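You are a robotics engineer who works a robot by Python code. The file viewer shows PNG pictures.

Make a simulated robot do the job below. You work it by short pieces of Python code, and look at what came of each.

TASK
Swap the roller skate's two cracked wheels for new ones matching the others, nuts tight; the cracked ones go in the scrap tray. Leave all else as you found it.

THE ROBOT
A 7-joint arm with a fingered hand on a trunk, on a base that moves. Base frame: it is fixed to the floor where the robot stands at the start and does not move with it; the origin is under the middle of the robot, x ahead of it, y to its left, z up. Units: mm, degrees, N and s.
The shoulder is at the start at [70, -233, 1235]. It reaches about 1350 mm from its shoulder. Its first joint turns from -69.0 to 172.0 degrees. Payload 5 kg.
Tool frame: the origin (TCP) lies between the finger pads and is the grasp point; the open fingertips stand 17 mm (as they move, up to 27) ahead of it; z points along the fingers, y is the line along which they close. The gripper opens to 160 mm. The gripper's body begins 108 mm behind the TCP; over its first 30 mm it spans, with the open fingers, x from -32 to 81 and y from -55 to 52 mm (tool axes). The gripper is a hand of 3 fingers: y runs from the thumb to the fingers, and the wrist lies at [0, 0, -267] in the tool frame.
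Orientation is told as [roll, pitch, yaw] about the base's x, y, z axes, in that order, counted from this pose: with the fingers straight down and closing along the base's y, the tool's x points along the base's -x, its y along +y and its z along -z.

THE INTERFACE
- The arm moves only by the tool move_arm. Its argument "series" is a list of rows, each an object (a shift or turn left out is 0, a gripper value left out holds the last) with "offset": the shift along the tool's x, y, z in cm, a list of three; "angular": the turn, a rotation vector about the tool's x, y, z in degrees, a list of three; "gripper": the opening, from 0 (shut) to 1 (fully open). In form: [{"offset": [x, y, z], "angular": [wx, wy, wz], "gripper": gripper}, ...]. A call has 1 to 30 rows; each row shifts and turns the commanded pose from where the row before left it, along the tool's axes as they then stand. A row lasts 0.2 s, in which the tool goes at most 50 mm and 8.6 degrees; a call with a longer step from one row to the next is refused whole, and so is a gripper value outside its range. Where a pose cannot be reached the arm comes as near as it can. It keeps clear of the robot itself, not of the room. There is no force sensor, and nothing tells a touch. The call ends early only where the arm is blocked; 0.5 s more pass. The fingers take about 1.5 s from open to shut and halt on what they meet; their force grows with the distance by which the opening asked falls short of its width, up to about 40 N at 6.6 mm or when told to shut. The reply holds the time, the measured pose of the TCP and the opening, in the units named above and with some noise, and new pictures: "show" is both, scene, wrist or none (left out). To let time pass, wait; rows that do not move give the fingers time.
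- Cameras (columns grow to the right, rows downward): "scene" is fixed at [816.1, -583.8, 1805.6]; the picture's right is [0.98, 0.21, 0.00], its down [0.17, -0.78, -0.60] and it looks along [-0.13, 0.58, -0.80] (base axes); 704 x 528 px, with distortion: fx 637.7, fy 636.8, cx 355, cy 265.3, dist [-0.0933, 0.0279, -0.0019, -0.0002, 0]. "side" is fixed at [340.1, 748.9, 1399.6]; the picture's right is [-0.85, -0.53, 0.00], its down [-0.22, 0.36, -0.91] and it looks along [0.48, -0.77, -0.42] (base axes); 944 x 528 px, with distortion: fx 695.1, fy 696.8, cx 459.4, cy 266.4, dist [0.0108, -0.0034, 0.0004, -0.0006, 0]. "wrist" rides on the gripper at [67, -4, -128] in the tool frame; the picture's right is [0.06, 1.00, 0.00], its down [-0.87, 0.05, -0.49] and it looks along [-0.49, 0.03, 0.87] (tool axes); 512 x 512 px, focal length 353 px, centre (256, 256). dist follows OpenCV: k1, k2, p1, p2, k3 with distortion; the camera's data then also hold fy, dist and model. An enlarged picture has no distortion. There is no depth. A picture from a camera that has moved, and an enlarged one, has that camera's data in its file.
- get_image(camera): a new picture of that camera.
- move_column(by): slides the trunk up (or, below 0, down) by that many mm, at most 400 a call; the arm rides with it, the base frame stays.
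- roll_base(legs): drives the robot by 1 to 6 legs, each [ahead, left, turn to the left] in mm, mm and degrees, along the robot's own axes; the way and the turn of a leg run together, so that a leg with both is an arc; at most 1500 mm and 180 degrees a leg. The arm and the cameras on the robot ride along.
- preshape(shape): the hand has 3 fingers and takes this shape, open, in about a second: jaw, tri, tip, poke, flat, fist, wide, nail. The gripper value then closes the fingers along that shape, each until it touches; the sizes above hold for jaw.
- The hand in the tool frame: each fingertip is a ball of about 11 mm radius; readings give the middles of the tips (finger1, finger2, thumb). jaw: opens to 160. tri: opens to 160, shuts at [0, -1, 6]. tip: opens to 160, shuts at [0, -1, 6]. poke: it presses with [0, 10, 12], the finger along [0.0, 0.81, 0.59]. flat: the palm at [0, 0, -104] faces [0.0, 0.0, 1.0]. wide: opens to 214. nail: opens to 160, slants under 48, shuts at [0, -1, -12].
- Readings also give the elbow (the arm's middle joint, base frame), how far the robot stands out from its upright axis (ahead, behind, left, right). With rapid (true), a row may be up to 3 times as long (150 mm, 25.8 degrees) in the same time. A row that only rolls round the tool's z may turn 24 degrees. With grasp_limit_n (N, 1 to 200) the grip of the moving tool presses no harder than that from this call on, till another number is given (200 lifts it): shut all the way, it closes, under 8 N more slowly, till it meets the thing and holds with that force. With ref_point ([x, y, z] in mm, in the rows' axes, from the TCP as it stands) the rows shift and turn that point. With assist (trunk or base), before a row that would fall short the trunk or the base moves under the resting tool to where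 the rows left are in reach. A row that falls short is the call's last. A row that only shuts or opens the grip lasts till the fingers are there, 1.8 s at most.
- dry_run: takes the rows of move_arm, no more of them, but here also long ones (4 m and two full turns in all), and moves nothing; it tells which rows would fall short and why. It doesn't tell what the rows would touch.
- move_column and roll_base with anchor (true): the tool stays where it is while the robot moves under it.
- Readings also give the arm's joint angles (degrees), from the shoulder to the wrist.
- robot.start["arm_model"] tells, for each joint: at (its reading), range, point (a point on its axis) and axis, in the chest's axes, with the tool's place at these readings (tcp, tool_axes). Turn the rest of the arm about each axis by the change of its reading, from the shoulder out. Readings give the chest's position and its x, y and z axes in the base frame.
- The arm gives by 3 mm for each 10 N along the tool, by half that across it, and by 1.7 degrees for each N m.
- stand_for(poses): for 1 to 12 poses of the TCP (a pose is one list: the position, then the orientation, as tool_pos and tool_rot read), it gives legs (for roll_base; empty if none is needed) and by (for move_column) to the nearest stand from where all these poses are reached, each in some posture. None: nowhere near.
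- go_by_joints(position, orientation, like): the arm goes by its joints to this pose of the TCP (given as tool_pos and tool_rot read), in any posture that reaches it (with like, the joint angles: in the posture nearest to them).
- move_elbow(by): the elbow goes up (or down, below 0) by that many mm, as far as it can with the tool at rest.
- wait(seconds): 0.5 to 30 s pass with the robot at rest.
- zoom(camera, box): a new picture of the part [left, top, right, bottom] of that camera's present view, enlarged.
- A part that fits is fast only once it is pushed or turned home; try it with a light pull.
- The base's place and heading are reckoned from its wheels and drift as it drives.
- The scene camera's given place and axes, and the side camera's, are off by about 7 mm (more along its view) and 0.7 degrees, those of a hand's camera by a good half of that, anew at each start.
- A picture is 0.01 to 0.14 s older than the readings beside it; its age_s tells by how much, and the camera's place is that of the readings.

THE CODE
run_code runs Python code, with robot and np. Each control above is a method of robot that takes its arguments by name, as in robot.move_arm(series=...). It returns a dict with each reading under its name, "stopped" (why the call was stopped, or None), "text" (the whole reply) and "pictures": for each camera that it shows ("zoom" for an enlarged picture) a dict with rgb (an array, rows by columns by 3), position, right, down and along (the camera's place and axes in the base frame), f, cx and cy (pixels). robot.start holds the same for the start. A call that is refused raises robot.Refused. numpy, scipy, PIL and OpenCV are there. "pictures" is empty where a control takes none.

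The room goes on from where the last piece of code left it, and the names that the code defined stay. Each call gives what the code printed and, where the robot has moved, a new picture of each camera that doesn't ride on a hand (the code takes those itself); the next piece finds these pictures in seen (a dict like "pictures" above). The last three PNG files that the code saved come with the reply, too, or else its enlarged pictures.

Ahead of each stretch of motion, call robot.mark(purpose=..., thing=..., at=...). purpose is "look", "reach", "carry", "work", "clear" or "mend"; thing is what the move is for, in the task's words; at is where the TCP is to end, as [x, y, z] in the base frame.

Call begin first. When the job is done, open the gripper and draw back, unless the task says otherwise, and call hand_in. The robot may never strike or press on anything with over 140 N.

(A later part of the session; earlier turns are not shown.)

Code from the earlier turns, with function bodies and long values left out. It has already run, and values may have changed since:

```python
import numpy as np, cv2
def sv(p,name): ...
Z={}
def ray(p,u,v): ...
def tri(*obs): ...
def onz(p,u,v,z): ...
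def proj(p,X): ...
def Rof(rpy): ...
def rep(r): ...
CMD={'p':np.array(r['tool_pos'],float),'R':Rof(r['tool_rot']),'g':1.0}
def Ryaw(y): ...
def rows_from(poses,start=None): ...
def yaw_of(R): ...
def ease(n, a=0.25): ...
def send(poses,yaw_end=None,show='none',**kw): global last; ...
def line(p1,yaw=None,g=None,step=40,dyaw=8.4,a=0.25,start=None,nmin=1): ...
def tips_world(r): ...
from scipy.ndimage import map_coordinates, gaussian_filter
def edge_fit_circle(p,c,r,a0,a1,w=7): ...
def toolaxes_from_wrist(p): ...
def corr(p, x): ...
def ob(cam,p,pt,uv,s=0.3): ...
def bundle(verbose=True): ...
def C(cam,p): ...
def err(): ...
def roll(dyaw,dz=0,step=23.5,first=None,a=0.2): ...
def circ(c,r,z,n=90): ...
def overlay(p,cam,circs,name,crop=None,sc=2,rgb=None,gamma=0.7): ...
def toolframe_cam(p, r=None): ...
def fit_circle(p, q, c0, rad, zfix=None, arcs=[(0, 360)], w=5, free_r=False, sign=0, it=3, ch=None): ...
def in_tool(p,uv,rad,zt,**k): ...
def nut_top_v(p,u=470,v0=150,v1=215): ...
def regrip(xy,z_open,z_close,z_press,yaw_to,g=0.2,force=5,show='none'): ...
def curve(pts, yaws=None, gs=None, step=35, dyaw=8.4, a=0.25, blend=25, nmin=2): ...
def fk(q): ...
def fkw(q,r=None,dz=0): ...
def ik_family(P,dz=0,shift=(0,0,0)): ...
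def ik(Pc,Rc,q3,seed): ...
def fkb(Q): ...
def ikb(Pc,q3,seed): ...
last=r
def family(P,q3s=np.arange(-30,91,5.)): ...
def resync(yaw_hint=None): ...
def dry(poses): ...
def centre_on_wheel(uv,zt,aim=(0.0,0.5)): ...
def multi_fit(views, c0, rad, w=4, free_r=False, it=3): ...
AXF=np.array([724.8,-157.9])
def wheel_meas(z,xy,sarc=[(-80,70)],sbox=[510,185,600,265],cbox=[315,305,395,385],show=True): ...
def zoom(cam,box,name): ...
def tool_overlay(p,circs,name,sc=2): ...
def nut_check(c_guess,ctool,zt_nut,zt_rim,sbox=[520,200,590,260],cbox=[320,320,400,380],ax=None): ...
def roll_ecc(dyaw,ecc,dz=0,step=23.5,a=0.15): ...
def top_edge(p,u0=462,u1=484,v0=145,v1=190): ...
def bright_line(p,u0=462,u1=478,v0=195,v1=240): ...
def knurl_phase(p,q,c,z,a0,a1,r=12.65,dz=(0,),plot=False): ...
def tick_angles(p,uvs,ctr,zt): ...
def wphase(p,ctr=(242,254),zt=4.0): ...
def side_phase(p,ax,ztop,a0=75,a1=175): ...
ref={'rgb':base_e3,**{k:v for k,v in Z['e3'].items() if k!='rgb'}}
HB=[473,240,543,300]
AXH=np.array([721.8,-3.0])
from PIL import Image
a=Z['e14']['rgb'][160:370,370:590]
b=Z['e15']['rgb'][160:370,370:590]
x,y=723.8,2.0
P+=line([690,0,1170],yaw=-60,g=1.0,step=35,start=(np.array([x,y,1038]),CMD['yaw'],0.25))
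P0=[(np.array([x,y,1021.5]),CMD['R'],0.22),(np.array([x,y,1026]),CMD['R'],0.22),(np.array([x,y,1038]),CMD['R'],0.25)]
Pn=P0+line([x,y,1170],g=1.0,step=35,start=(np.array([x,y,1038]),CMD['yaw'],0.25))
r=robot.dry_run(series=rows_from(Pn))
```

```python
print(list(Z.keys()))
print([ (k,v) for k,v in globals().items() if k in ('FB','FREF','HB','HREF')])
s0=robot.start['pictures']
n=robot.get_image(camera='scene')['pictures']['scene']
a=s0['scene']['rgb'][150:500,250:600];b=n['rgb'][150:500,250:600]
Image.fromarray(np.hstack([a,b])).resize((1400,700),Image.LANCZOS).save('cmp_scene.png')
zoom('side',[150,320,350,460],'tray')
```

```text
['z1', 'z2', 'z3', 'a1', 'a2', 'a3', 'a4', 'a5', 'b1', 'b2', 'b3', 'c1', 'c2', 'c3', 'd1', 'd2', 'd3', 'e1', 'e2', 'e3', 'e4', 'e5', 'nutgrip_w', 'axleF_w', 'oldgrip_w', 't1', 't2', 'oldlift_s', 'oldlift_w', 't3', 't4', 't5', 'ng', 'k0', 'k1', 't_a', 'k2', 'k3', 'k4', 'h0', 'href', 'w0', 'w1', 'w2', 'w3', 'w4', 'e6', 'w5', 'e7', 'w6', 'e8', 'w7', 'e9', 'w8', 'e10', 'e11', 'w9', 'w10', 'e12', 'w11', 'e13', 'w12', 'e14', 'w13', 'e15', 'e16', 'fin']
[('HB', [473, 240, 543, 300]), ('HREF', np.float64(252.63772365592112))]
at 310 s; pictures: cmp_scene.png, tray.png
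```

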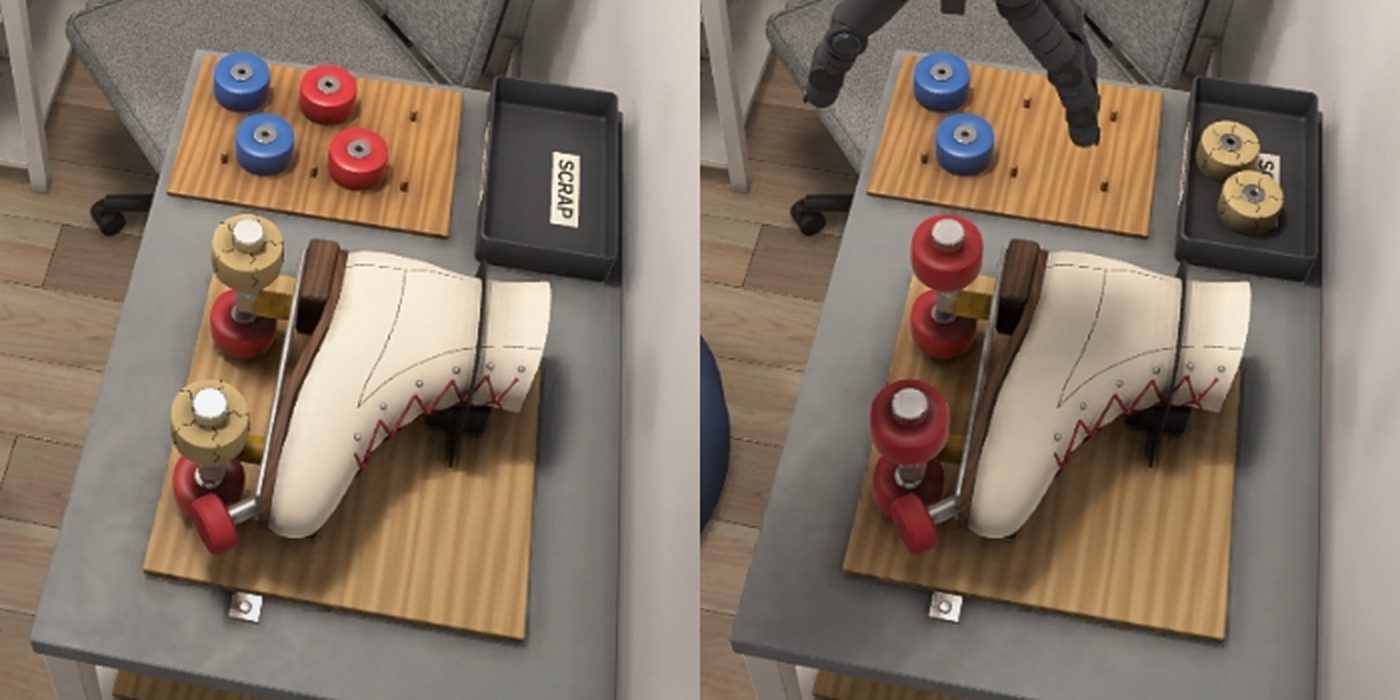

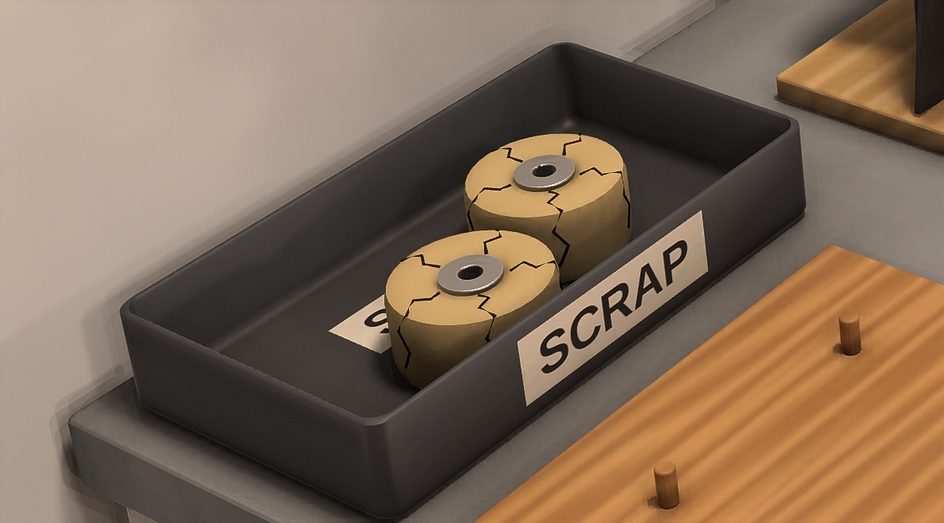

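```python
for k in ['z1','z2','z3','a1','a2','a3','a4','a5','b1','b2','b3','c1','c2','c3','d1','d2','d3','t1','t2','t3','t4','t5','ng','k0','k1','t_a','k2','k3','k4','h0']:
    p=Z[k]; print(k,np.round(p['position']),p['rgb'].shape,round(p['f']),round(p['cx']),round(p['cy']),np.round(p['along'],3))
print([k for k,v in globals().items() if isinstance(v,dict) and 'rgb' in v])
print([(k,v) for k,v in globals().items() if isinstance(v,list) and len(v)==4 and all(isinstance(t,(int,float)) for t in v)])
```

```text
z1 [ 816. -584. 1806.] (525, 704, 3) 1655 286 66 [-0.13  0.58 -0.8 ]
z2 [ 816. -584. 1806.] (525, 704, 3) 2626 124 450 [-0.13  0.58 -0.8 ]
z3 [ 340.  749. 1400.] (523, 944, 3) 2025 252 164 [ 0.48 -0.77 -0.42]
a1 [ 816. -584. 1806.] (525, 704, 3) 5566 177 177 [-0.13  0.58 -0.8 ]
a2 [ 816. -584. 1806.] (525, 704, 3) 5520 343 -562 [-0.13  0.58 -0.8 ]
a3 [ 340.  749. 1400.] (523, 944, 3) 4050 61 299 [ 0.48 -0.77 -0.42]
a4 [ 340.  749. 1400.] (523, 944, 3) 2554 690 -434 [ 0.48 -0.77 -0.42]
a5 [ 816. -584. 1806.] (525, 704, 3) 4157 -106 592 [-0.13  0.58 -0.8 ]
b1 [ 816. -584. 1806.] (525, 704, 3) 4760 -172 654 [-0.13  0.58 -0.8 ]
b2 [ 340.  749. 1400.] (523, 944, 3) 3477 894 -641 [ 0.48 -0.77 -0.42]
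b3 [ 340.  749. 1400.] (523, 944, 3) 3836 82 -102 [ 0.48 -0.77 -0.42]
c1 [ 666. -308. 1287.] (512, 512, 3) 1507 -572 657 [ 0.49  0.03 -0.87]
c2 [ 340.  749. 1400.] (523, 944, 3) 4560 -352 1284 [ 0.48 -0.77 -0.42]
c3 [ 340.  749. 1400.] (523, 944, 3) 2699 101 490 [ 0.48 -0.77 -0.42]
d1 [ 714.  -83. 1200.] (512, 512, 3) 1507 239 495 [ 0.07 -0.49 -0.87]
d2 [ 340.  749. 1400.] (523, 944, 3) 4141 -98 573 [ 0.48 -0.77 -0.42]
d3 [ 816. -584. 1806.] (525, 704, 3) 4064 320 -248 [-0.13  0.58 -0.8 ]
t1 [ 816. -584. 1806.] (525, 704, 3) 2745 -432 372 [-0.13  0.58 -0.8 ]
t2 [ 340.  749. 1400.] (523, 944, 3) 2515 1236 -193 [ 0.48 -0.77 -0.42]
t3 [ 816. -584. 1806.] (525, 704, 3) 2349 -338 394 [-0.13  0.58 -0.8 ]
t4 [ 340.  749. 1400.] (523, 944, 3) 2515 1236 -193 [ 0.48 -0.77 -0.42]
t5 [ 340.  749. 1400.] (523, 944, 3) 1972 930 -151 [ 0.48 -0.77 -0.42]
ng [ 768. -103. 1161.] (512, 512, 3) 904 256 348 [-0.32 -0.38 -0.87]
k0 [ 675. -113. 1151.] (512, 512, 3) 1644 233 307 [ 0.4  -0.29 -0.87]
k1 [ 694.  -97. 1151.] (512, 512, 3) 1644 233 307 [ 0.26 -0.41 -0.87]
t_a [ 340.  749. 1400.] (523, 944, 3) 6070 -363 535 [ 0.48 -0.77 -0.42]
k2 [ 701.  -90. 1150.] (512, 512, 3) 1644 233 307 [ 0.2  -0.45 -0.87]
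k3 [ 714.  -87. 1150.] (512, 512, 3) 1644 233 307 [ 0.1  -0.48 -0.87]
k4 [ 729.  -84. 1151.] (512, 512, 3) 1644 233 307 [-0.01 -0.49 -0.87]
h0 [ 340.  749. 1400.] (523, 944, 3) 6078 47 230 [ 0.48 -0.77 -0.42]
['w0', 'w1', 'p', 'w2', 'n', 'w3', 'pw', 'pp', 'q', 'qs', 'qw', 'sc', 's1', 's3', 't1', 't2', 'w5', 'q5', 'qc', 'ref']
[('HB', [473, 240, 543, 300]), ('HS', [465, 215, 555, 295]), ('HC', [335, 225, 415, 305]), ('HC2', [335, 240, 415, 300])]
at 310 s; pictures: none, as the robot has not moved
```

```python
zoom('side',[520,205,590,265],'ff')
def patch(p,ax):
    q=C('side',p)
    rt=np.array([-0.85,-0.53,0]);rt/=np.linalg.norm(rt)
    us=np.arange(-22,22,0.1);zs=np.arange(1028,998,-0.1)
    c=np.array([ax[0],ax[1],0])
    o=np.array(proj(q,c+[0,0,1013]));du=np.array(proj(q,c+rt+[0,0,1013]))-o;dv=np.array(proj(q,c+[0,0,1014]))-o
    U,V=np.meshgrid(us,zs-1013)
    X=o[0]+du[0]*U+dv[0]*V;Y=o[1]+du[1]*U+dv[1]*V
    return np.stack([map_coordinates(p['rgb'][...,k].astype(float),[Y,X],order=3) for k in range(3)],-1).clip(0,255).astype(np.uint8)
ims=[patch(Z[k],AXF) for k in ['a3','t_a','ff']]
Image.fromarray(np.hstack(ims)).save('cmp_front.png')
for k in ['a3','t_a','ff']: print(k,side_phase(Z[k],AXF,1018.1,85,150))
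print(ref['position'],ref['f'])
try:
    print('ref',side_phase(ref,AXF,1018.1,85,150))
except Exception as e: print(e)
```

```text
a3 (np.float64(5.807706636746031), np.float64(1.886860865513723))
t_a (np.float64(9.846626180374429), np.float64(1.007680943262514))
ff (np.float64(5.850301914927201), np.float64(1.3267509100426187))
[ 340.1  748.9 1399.6] 6069.9
ref (np.float64(6.3372969080685095), np.float64(1.4104718842794188))
at 310 s; pictures: ff.png, cmp_front.png
```

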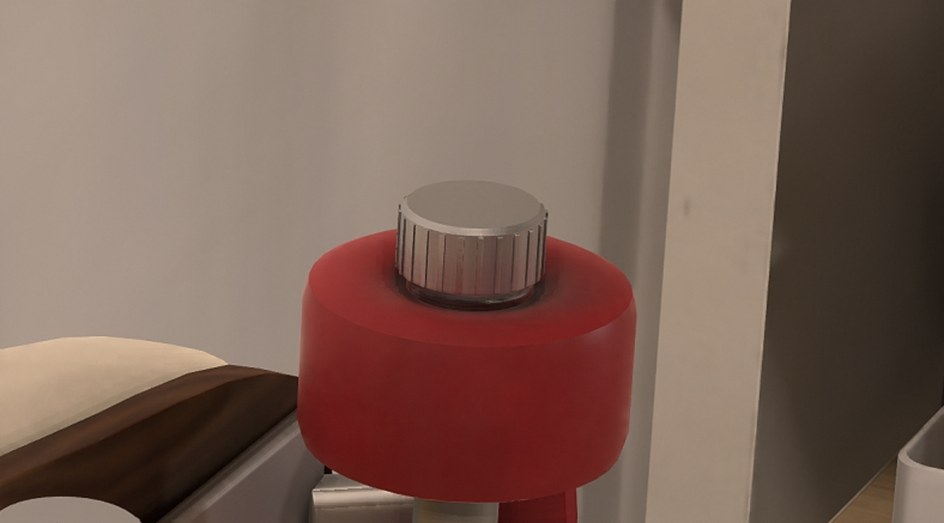

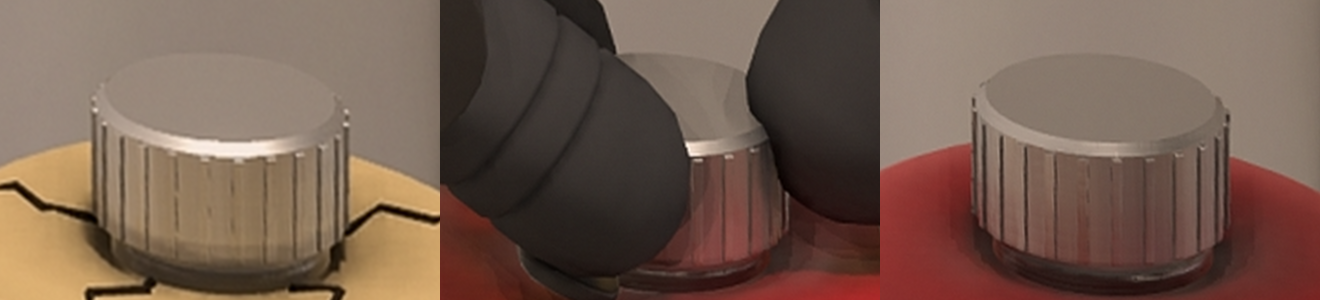

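Request:
hand_in()

```text
Handed in.
```

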